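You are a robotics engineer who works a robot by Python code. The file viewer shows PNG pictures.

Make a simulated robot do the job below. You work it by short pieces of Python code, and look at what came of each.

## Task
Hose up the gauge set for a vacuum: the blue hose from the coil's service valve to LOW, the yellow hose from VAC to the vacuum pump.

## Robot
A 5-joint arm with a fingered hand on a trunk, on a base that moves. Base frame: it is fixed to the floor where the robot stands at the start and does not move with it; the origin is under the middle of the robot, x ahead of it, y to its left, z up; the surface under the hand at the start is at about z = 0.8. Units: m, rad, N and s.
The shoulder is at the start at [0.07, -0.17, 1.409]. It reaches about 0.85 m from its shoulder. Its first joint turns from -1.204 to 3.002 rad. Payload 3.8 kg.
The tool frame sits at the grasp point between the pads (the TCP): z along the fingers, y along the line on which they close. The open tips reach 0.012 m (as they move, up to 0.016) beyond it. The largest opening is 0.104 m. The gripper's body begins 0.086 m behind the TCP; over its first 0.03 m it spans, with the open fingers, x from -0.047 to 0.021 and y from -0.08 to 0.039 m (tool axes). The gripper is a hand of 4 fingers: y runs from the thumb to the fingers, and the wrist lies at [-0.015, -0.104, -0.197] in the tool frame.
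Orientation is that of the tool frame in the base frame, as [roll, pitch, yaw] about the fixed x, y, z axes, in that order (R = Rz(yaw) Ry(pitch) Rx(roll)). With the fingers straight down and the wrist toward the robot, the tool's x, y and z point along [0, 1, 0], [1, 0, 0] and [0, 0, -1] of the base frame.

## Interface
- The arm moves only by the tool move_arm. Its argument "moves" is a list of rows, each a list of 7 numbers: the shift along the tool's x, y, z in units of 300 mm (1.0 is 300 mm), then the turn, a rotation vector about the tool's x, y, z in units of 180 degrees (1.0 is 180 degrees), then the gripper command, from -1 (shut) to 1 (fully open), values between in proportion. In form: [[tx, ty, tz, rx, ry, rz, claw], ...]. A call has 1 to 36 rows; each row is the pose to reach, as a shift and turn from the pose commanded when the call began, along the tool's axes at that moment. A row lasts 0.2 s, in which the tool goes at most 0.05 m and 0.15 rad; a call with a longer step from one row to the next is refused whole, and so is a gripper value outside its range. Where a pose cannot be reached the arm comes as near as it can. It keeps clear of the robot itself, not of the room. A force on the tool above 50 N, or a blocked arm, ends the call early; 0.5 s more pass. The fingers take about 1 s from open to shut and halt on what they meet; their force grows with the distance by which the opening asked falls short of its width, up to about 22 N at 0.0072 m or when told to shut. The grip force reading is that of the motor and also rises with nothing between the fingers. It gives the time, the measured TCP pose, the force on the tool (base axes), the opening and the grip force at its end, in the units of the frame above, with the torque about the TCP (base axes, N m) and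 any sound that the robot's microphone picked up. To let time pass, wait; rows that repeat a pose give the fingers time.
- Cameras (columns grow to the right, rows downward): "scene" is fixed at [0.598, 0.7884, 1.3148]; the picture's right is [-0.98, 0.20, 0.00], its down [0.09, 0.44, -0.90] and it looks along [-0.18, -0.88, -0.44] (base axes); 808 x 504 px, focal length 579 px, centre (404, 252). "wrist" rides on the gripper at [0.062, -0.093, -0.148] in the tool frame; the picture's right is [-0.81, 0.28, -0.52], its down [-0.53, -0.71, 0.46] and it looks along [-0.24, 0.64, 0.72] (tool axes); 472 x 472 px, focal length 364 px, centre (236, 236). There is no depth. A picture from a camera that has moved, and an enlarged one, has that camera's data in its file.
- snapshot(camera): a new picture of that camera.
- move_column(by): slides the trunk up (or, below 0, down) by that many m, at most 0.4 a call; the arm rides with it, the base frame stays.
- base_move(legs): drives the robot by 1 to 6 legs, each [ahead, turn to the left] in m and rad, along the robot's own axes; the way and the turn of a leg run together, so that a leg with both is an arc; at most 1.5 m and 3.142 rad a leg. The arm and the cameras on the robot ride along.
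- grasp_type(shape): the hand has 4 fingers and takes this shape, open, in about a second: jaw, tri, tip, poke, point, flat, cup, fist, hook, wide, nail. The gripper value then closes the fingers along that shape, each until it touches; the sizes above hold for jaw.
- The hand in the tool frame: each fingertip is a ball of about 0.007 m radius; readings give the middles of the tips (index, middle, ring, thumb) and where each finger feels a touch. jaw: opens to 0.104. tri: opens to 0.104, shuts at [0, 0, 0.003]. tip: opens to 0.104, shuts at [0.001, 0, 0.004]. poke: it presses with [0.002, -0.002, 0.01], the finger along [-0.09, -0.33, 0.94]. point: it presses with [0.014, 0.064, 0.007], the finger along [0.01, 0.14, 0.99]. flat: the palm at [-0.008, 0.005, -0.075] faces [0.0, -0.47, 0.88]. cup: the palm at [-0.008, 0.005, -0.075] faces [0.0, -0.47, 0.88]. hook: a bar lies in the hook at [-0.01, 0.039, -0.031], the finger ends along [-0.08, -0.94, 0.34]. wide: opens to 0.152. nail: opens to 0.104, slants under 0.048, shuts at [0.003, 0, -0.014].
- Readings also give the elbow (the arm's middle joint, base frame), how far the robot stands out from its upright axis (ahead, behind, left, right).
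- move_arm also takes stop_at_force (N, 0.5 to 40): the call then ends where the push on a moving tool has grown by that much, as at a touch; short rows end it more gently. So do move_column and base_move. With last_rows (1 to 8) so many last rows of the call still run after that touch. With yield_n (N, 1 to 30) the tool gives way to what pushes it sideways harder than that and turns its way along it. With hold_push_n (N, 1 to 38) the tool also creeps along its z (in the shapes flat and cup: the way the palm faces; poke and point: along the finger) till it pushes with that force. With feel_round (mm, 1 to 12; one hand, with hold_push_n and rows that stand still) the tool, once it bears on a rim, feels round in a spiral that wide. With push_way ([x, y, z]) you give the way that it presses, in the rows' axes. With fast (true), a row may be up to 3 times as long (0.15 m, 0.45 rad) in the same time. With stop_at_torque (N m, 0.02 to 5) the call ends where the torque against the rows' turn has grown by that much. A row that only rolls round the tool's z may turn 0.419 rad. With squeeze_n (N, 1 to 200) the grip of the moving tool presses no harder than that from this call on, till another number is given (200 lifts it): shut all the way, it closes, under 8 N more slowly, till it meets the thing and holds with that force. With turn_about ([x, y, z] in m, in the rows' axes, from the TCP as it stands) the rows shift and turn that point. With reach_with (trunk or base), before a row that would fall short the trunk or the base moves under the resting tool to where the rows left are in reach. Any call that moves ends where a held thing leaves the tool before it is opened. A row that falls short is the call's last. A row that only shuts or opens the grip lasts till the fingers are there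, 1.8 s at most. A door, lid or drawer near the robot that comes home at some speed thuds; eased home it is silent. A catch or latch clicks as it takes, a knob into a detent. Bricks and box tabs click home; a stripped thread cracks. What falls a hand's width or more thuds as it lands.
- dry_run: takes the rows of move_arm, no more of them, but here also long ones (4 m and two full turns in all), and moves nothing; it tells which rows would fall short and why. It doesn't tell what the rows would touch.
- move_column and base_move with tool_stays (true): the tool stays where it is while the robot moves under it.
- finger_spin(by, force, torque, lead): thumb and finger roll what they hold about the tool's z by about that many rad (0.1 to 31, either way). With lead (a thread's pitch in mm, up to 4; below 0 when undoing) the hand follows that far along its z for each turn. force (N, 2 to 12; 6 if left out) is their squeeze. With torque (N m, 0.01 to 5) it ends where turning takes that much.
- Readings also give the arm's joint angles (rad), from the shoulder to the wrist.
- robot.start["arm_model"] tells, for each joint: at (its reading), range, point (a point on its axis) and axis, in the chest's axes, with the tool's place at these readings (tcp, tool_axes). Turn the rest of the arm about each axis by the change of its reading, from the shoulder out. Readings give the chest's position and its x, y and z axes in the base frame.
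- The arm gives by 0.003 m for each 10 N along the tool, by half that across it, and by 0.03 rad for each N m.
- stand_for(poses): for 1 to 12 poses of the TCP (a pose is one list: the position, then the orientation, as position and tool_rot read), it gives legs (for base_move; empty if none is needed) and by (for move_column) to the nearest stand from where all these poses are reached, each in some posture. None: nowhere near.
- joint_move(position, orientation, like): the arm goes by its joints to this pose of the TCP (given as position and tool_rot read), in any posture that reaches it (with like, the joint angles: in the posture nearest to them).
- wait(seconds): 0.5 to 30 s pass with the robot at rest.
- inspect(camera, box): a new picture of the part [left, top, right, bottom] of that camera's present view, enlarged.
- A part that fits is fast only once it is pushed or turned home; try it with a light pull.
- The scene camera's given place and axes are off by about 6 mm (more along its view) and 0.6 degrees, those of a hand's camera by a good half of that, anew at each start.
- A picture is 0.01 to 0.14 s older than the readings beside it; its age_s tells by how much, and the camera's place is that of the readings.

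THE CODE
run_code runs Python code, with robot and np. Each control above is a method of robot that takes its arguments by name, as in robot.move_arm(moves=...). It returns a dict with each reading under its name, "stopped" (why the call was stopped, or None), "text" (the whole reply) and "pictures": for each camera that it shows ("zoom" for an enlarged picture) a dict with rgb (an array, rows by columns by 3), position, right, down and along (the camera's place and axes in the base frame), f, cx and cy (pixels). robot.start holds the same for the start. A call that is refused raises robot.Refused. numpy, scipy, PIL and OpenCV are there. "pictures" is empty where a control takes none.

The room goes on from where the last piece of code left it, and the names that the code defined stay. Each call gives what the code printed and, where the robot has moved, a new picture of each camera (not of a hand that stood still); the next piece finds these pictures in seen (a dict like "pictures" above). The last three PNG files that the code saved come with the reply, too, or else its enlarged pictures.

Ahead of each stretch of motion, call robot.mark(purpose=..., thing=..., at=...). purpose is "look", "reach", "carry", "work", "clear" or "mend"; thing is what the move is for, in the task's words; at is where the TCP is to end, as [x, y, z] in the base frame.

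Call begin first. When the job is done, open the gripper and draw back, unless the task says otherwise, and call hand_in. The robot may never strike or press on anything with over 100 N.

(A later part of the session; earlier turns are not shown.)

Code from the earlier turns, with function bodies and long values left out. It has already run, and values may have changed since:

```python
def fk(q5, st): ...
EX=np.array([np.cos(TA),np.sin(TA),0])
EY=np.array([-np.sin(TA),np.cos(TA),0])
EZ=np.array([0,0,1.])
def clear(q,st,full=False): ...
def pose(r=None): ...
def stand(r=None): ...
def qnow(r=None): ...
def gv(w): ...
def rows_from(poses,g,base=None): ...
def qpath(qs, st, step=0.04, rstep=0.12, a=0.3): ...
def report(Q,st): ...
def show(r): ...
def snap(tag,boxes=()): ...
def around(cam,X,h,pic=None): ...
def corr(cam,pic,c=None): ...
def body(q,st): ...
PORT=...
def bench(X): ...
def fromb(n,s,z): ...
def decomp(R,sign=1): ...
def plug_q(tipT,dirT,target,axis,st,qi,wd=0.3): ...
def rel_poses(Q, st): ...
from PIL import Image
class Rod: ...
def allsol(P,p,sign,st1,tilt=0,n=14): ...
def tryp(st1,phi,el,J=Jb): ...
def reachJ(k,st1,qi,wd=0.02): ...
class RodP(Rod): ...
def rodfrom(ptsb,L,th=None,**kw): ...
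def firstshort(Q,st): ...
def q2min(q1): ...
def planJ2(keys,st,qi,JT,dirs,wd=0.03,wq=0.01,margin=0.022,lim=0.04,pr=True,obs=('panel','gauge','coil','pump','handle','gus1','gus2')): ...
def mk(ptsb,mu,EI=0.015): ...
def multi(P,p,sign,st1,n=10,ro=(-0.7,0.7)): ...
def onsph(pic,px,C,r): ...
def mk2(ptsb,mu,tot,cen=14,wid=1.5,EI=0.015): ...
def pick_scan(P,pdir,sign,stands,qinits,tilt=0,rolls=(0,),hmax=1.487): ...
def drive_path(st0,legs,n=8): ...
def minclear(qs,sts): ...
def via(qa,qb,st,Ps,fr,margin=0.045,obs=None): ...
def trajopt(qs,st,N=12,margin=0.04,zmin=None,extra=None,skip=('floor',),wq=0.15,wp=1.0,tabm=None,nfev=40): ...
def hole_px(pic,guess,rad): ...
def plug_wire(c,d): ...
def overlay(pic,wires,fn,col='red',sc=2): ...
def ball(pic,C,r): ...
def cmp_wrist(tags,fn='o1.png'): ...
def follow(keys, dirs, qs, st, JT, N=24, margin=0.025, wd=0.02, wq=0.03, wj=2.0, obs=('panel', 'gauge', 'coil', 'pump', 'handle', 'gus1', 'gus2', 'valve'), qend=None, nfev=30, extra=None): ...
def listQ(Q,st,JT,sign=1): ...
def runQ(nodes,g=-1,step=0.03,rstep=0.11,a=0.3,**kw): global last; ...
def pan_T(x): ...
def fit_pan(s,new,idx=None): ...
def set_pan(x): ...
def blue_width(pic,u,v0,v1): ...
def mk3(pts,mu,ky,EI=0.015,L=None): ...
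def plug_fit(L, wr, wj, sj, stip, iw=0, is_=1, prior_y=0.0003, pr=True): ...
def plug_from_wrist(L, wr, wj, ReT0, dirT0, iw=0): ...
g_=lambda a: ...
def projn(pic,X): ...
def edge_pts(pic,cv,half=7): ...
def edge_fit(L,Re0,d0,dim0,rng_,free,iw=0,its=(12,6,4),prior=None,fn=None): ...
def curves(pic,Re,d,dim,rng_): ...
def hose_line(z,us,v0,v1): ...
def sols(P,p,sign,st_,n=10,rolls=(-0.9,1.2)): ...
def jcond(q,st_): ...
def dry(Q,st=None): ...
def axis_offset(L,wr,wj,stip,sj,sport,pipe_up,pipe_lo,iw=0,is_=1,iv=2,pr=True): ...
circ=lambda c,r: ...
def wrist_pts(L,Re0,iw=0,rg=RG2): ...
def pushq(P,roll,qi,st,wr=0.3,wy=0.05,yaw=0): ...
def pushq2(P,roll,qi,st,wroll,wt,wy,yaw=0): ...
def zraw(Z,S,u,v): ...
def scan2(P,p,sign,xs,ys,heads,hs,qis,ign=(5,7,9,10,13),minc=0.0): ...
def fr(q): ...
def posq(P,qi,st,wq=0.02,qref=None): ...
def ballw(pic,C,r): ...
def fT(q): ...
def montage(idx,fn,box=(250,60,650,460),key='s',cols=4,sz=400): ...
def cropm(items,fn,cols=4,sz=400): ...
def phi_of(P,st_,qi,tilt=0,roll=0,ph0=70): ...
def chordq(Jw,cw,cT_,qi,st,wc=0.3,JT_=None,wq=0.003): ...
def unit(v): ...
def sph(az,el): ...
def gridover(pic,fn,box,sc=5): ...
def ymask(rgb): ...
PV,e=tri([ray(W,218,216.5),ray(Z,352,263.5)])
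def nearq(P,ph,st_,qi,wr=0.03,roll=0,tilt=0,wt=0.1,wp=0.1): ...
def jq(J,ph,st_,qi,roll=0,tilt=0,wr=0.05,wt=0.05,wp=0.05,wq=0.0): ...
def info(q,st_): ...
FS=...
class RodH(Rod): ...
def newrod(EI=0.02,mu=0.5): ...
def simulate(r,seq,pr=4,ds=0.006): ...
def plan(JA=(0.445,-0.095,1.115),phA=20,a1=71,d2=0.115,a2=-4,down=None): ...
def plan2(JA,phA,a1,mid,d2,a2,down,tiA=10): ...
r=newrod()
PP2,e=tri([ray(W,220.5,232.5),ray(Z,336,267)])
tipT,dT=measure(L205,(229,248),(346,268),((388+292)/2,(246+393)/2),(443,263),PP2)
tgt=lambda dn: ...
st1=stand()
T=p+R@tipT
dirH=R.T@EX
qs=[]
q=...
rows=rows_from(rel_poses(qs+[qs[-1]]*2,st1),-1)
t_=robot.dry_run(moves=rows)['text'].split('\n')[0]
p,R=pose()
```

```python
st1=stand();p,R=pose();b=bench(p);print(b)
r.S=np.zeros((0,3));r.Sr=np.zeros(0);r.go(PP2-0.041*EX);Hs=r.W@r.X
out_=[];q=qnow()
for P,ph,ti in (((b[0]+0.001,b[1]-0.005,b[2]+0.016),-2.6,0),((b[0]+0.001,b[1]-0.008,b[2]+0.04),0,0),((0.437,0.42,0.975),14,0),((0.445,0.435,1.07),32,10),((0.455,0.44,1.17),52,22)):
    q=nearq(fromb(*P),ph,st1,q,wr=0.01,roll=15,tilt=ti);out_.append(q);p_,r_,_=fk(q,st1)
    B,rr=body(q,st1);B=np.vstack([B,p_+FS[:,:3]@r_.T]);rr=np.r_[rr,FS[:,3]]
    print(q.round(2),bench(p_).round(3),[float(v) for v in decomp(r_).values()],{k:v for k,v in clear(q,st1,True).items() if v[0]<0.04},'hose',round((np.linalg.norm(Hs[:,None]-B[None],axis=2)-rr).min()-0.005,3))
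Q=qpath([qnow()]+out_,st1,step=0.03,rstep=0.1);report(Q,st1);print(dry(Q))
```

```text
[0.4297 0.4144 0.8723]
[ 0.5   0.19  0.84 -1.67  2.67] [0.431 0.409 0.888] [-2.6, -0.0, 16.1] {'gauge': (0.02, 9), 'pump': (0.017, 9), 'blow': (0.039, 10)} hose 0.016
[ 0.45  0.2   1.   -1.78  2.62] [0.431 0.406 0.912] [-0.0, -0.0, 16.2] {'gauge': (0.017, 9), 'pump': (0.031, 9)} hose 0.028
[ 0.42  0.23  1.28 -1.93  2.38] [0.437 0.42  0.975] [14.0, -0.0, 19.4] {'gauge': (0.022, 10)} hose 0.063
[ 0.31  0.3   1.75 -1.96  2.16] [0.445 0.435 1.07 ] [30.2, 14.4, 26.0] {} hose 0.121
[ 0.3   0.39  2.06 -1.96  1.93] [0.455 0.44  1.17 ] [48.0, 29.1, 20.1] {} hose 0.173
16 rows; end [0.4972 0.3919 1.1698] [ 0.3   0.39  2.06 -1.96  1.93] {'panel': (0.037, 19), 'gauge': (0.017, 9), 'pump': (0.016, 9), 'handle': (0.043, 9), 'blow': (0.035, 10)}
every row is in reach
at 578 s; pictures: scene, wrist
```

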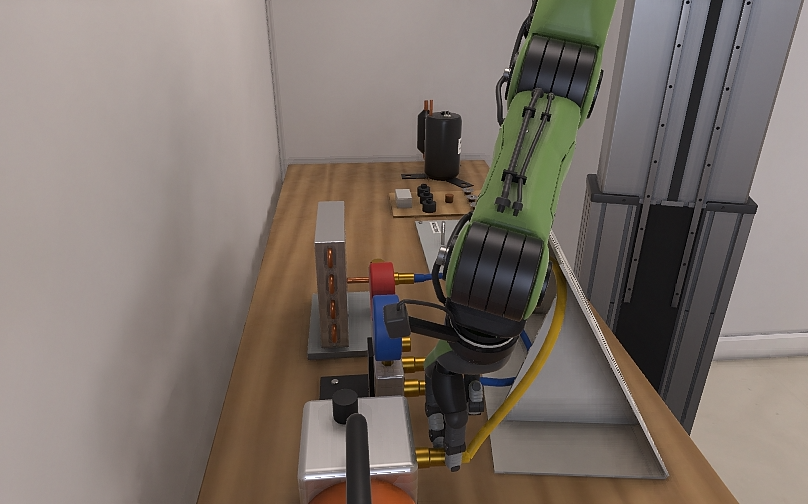

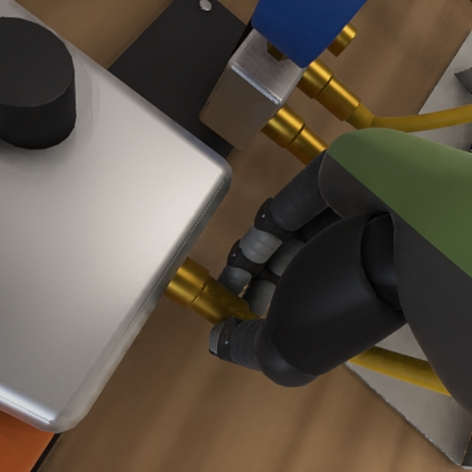

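```python
robot.mark(purpose='clear',thing='yellow hose',at=[float(v) for v in fk(out_[-1],st1)[0]])
last=robot.move_arm(moves=[[0.0015/0.3,0,0,0,0,0,gv(0.031)]]);show(last)
ok=runQ(out_[:2],g=gv(0.031),step=0.009,rstep=0.05,stop_at_force=5)
if ok:
    ok=runQ(out_[2:],g=lambda n:np.interp(np.arange(n),[0,0.55*n,n-1],[gv(0.031),gv(0.031),1.0]),step=0.03,rstep=0.1)
p,R=pose();print(bench(p),decomp(R))
L213=snap('end',[('scene',[360,240,600,490]),('scene',[440,380,700,504]),('wrist',[0,250,472,472])])
```

```text
{'t': 579.0, 'stopped': None, 'position': [0.467, 0.3678, 0.873], 'tool_rot': [-2.803, -0.025, -0.043], 'force': [0.3, 0.1, 0.3], 'moment': [-0.01, -0.01, 0.0], 'gripper_width': 0.0156, 'gripper_force': 0.1, 'joint angles': [0.471, 0.178, 0.0, 0.838, 0.0, -1.581, 2.686], 'chest position': [0.001, 0.0335, 1.4788], 'robot x, y, heading': [0.002, 0.0328, 1.167]}
fingertips: [[0.007, 0.0141, 0.0034], [-0.0093, 0.0113, 0.0027], [-0.0262, -0.0042, -0.0666], [0.0014, -0.0211, 0.0026]]
joints allow a turn about the tool's z of: [0.0, 0.0]
7 rows; end [0.4677 0.3603 0.9152] [ 0.45  0.2   1.   -1.78  2.62] {'panel': (0.035, 19), 'gauge': (0.018, 9), 'pump': (0.018, 9), 'handle': (0.053, 7), 'blow': (0.033, 10)}
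every row is in reach
{'t': 581.4, 'stopped': None, 'position': [0.4694, 0.3594, 0.9124], 'tool_rot': [-2.862, -0.001, -0.002], 'force': [-0.8, 0.2, -0.1], 'moment': [-0.01, -0.01, -0.01], 'gripper_width': 0.0301, 'gripper_force': 0.0, 'joint angles': [0.452, 0.199, 0.0, 1.002, 0.0, -1.784, 2.627], 'chest position': [0.0011, 0.0333, 1.4788], 'robot x, y, heading': [0.002, 0.0328, 1.167]}
fingertips: [[0.0086, 0.022, 0.0047], [-0.0085, 0.0219, 0.0042], [-0.025, -0.0069, -0.0559], [0.0002, -0.0239, 0.003]]
joints allow a turn about the tool's z of: [0.0, 0.0]
14 rows; end [0.4954 0.391  1.1727] [ 0.3   0.39  2.06 -1.96  1.93] {'panel': (0.057, 2), 'gauge': (0.015, 9), 'pump': (0.038, 9), 'handle': (0.045, 9)}
every row is in reach
{'t': 584.7, 'stopped': None, 'position': [0.4957, 0.393, 1.1687], 'tool_rot': [-2.733, -0.505, 0.836], 'force': [0.2, 0.0, -0.4], 'moment': [0.01, -0.02, 0.0], 'gripper_width': 0.0943, 'gripper_force': 0.0, 'joint angles': [0.297, 0.389, 0.0, 2.056, 0.0, -1.953, 1.929], 'chest position': [0.0012, 0.0333, 1.4788], 'robot x, y, heading': [0.002, 0.0328, 1.167]}
fingertips: [[0.0093, 0.0582, 0.0027], [-0.009, 0.058, 0.0042], [-0.025, -0.0069, -0.0559], [0.0, -0.0591, 0.0027]]
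joints allow a turn about the tool's z of: [0.0, -0.698]
[0.4535 0.4411 1.1687] {'phi': np.float64(47.9), 'tilt': np.float64(28.9), 'roll': np.float64(20.3)}
at 588 s; pictures: scene, wrist, z1.png, z2.png, z3.png
```

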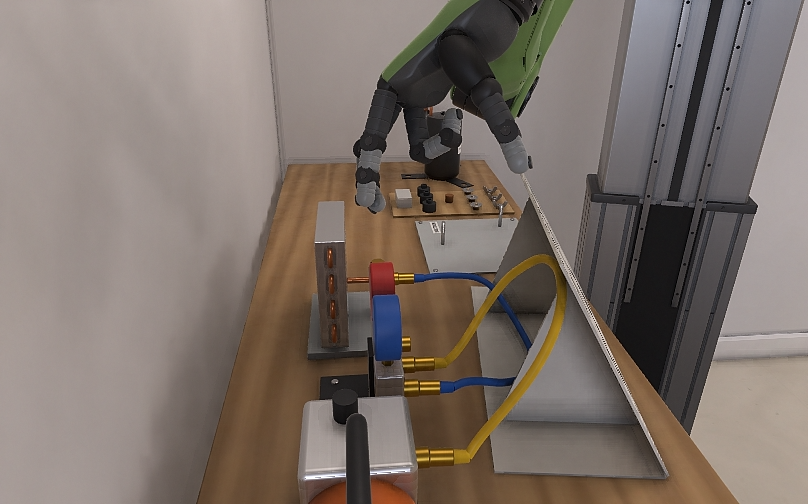

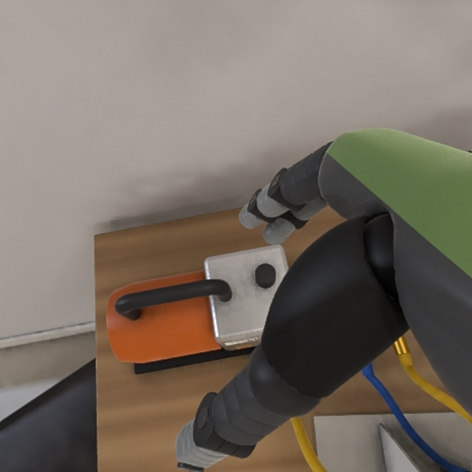

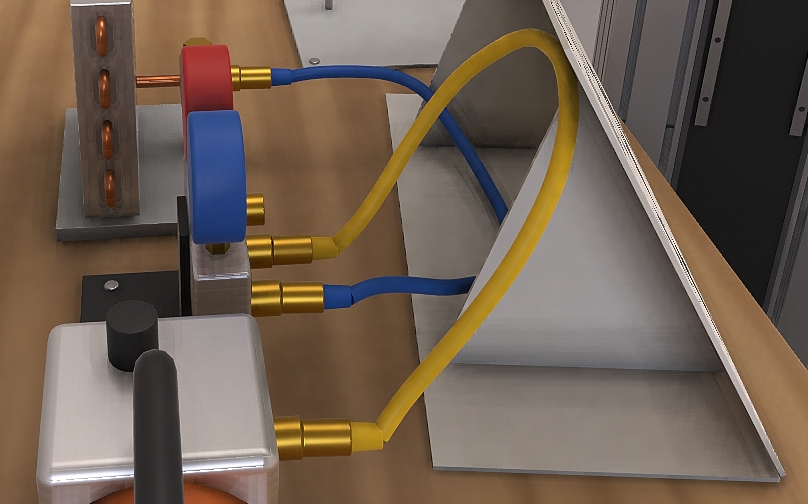

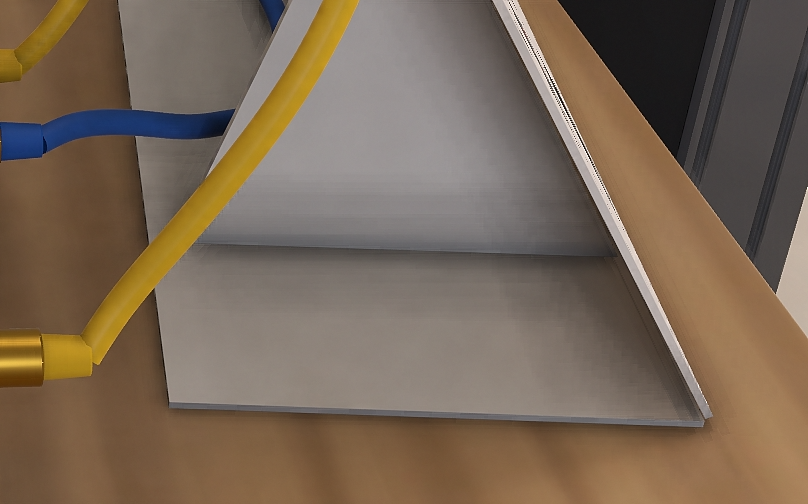

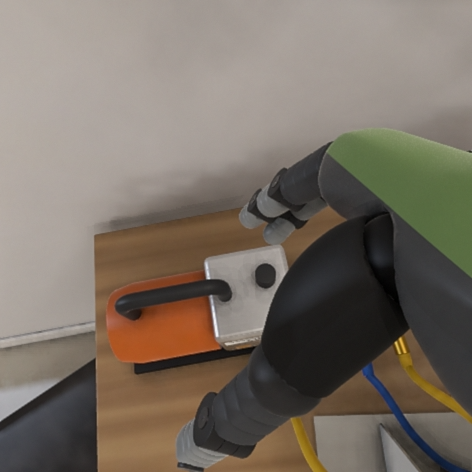

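```python
last=robot.wait(seconds=4);show(last)
zs=[robot.inspect(camera='scene',box=[int(v) for v in around('scene',P-0.018*EX,h)[1]])['pictures']['zoom'] for P,h in ((PORT['SV'],20),(PV,24),(PORT['LOW'],24),(PP2,30))]
M=Image.new('RGB',(1616,1008))
for k,z in enumerate(zs): M.paste(Image.fromarray(z['rgb']).resize((808,504)),(808*(k%2),504*(k//2)))
M.save('a.png')
L214=snap('final',[('scene',[440,380,700,504])])
s0=robot.start['pictures']['scene']['rgb'];M=Image.new('RGB',(1680,760))
M.paste(Image.fromarray(s0).crop((260,124,680,504)).resize((840,760),Image.LANCZOS),(0,0));M.paste(Image.fromarray(L214['s']['rgb']).crop((260,124,680,504)).resize((840,760),Image.LANCZOS),(840,0));M.save('b.png')
pts_=[zraw(L214['z'][0],L214['s'],u,v) for u,v in ((169,406),(702,426))];print(pts_)
xp=fit_pan(corr('s',L214['s']),pts_,[0,1]);print(xp)
```

```text
{'t': 594.4, 'stopped': None, 'position': [0.496, 0.3929, 1.1685], 'tool_rot': [-2.733, -0.505, 0.836], 'force': [-0.2, 0.7, 0.0], 'moment': [0.0, 0.01, -0.01], 'gripper_width': 0.0951, 'gripper_force': 0.0, 'joint angles': [0.295, 0.389, 0.0, 2.056, 0.0, -1.951, 1.929], 'chest position': [0.0011, 0.0334, 1.4788], 'robot x, y, heading': [0.002, 0.0328, 1.167]}
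mean force: [-0.01, -0.13, 0.03]
fingertips: [[0.0085, 0.0586, 0.0033], [-0.009, 0.0593, 0.004], [-0.025, -0.0069, -0.0559], [-0.0002, -0.06, 0.0019]]
[array([494.4249, 472.4715]), array([665.9769, 478.909 ])]
shift (n,s) mm [-22.3 -19.8] turn deg -3.1 res [-0.3  0.   0.3 -0.1]
[-0.0242 -0.0175 -0.0545]
at 602 s; pictures: scene, wrist, a.png, z1.png, b.png
```

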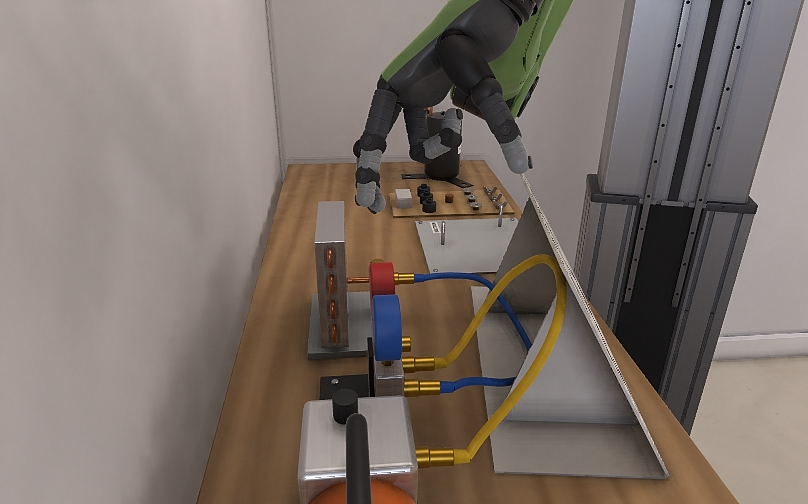

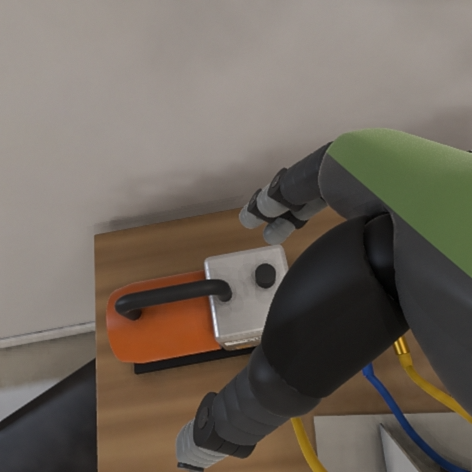

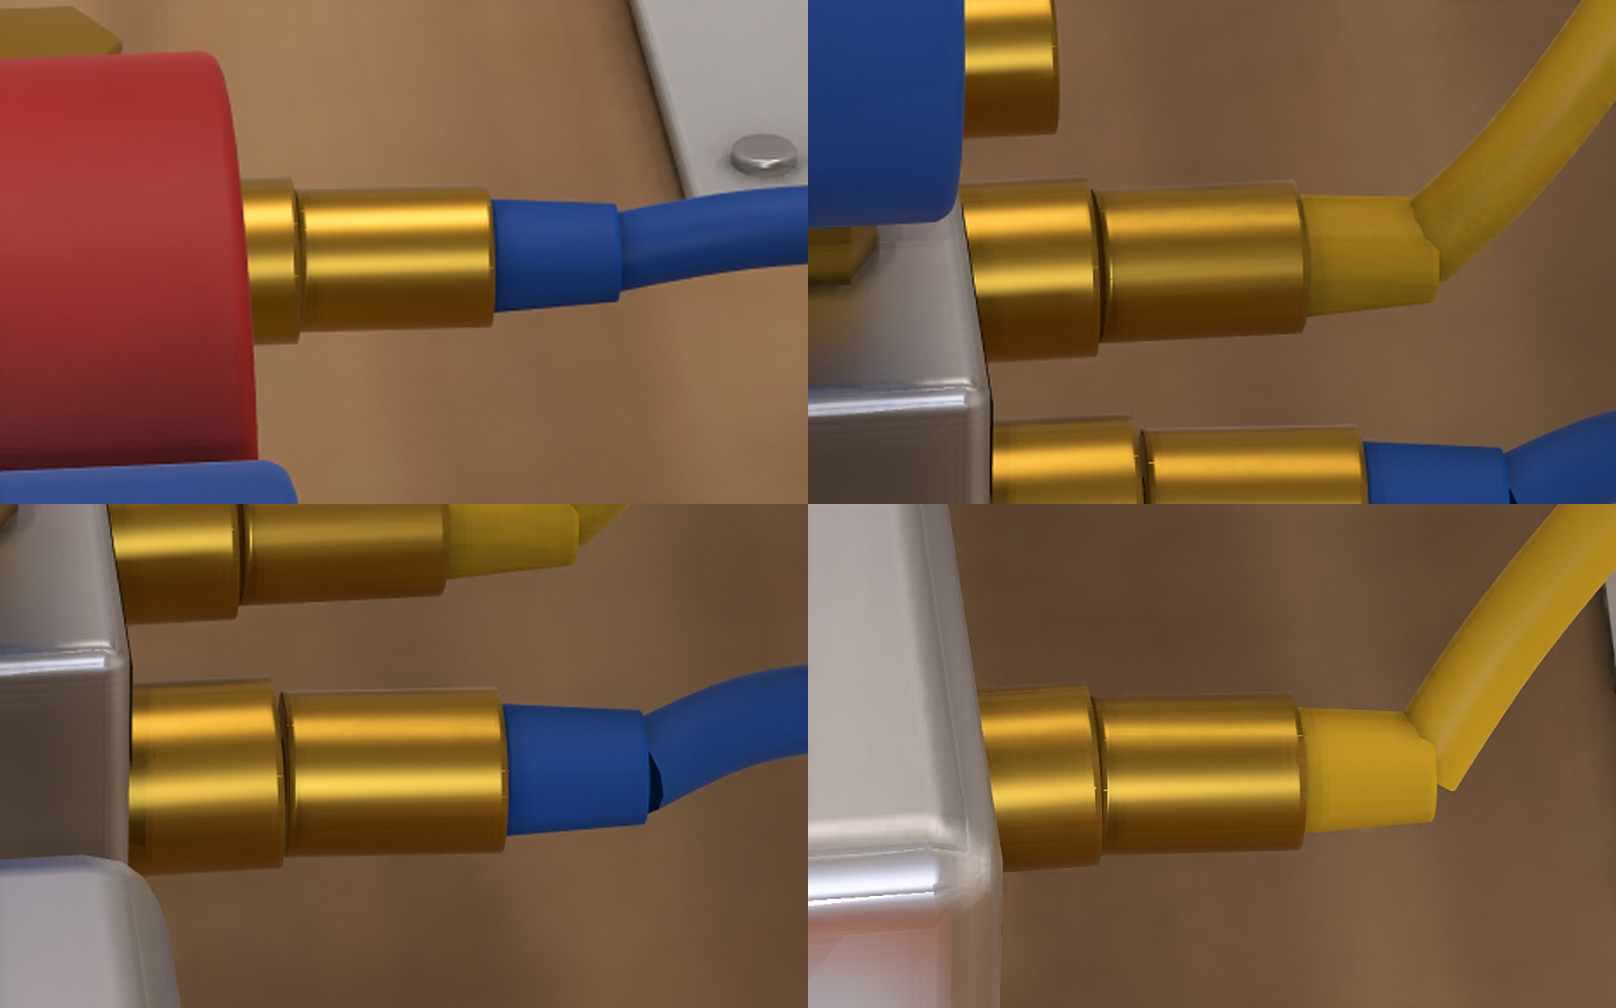

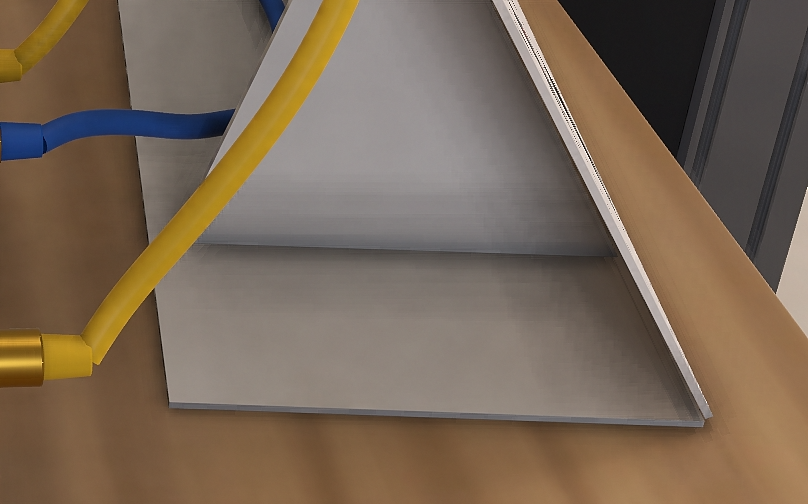

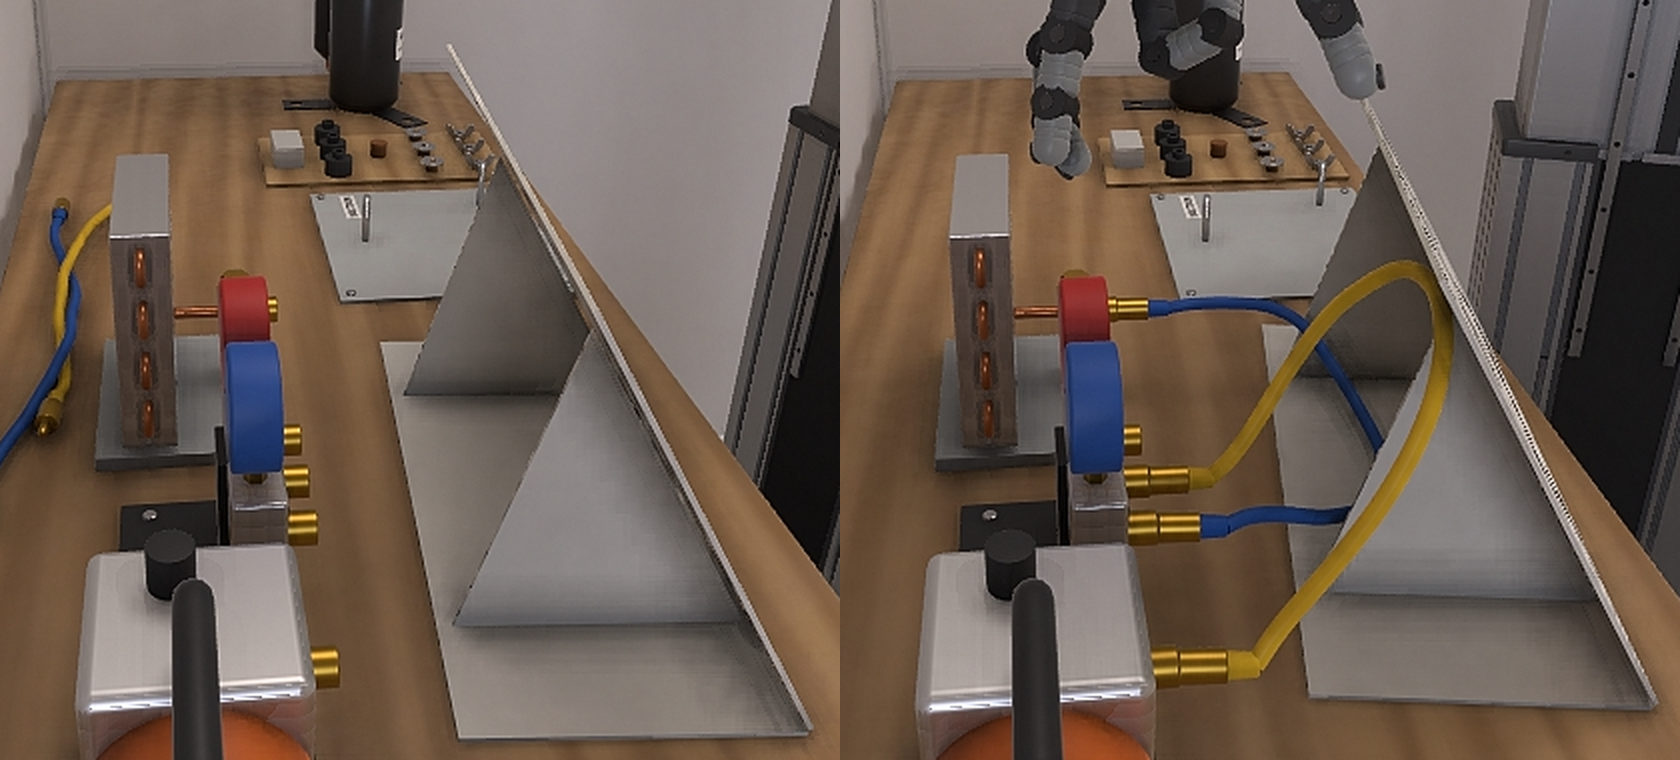

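Request:
hand_in()

```text
Handed in.
```

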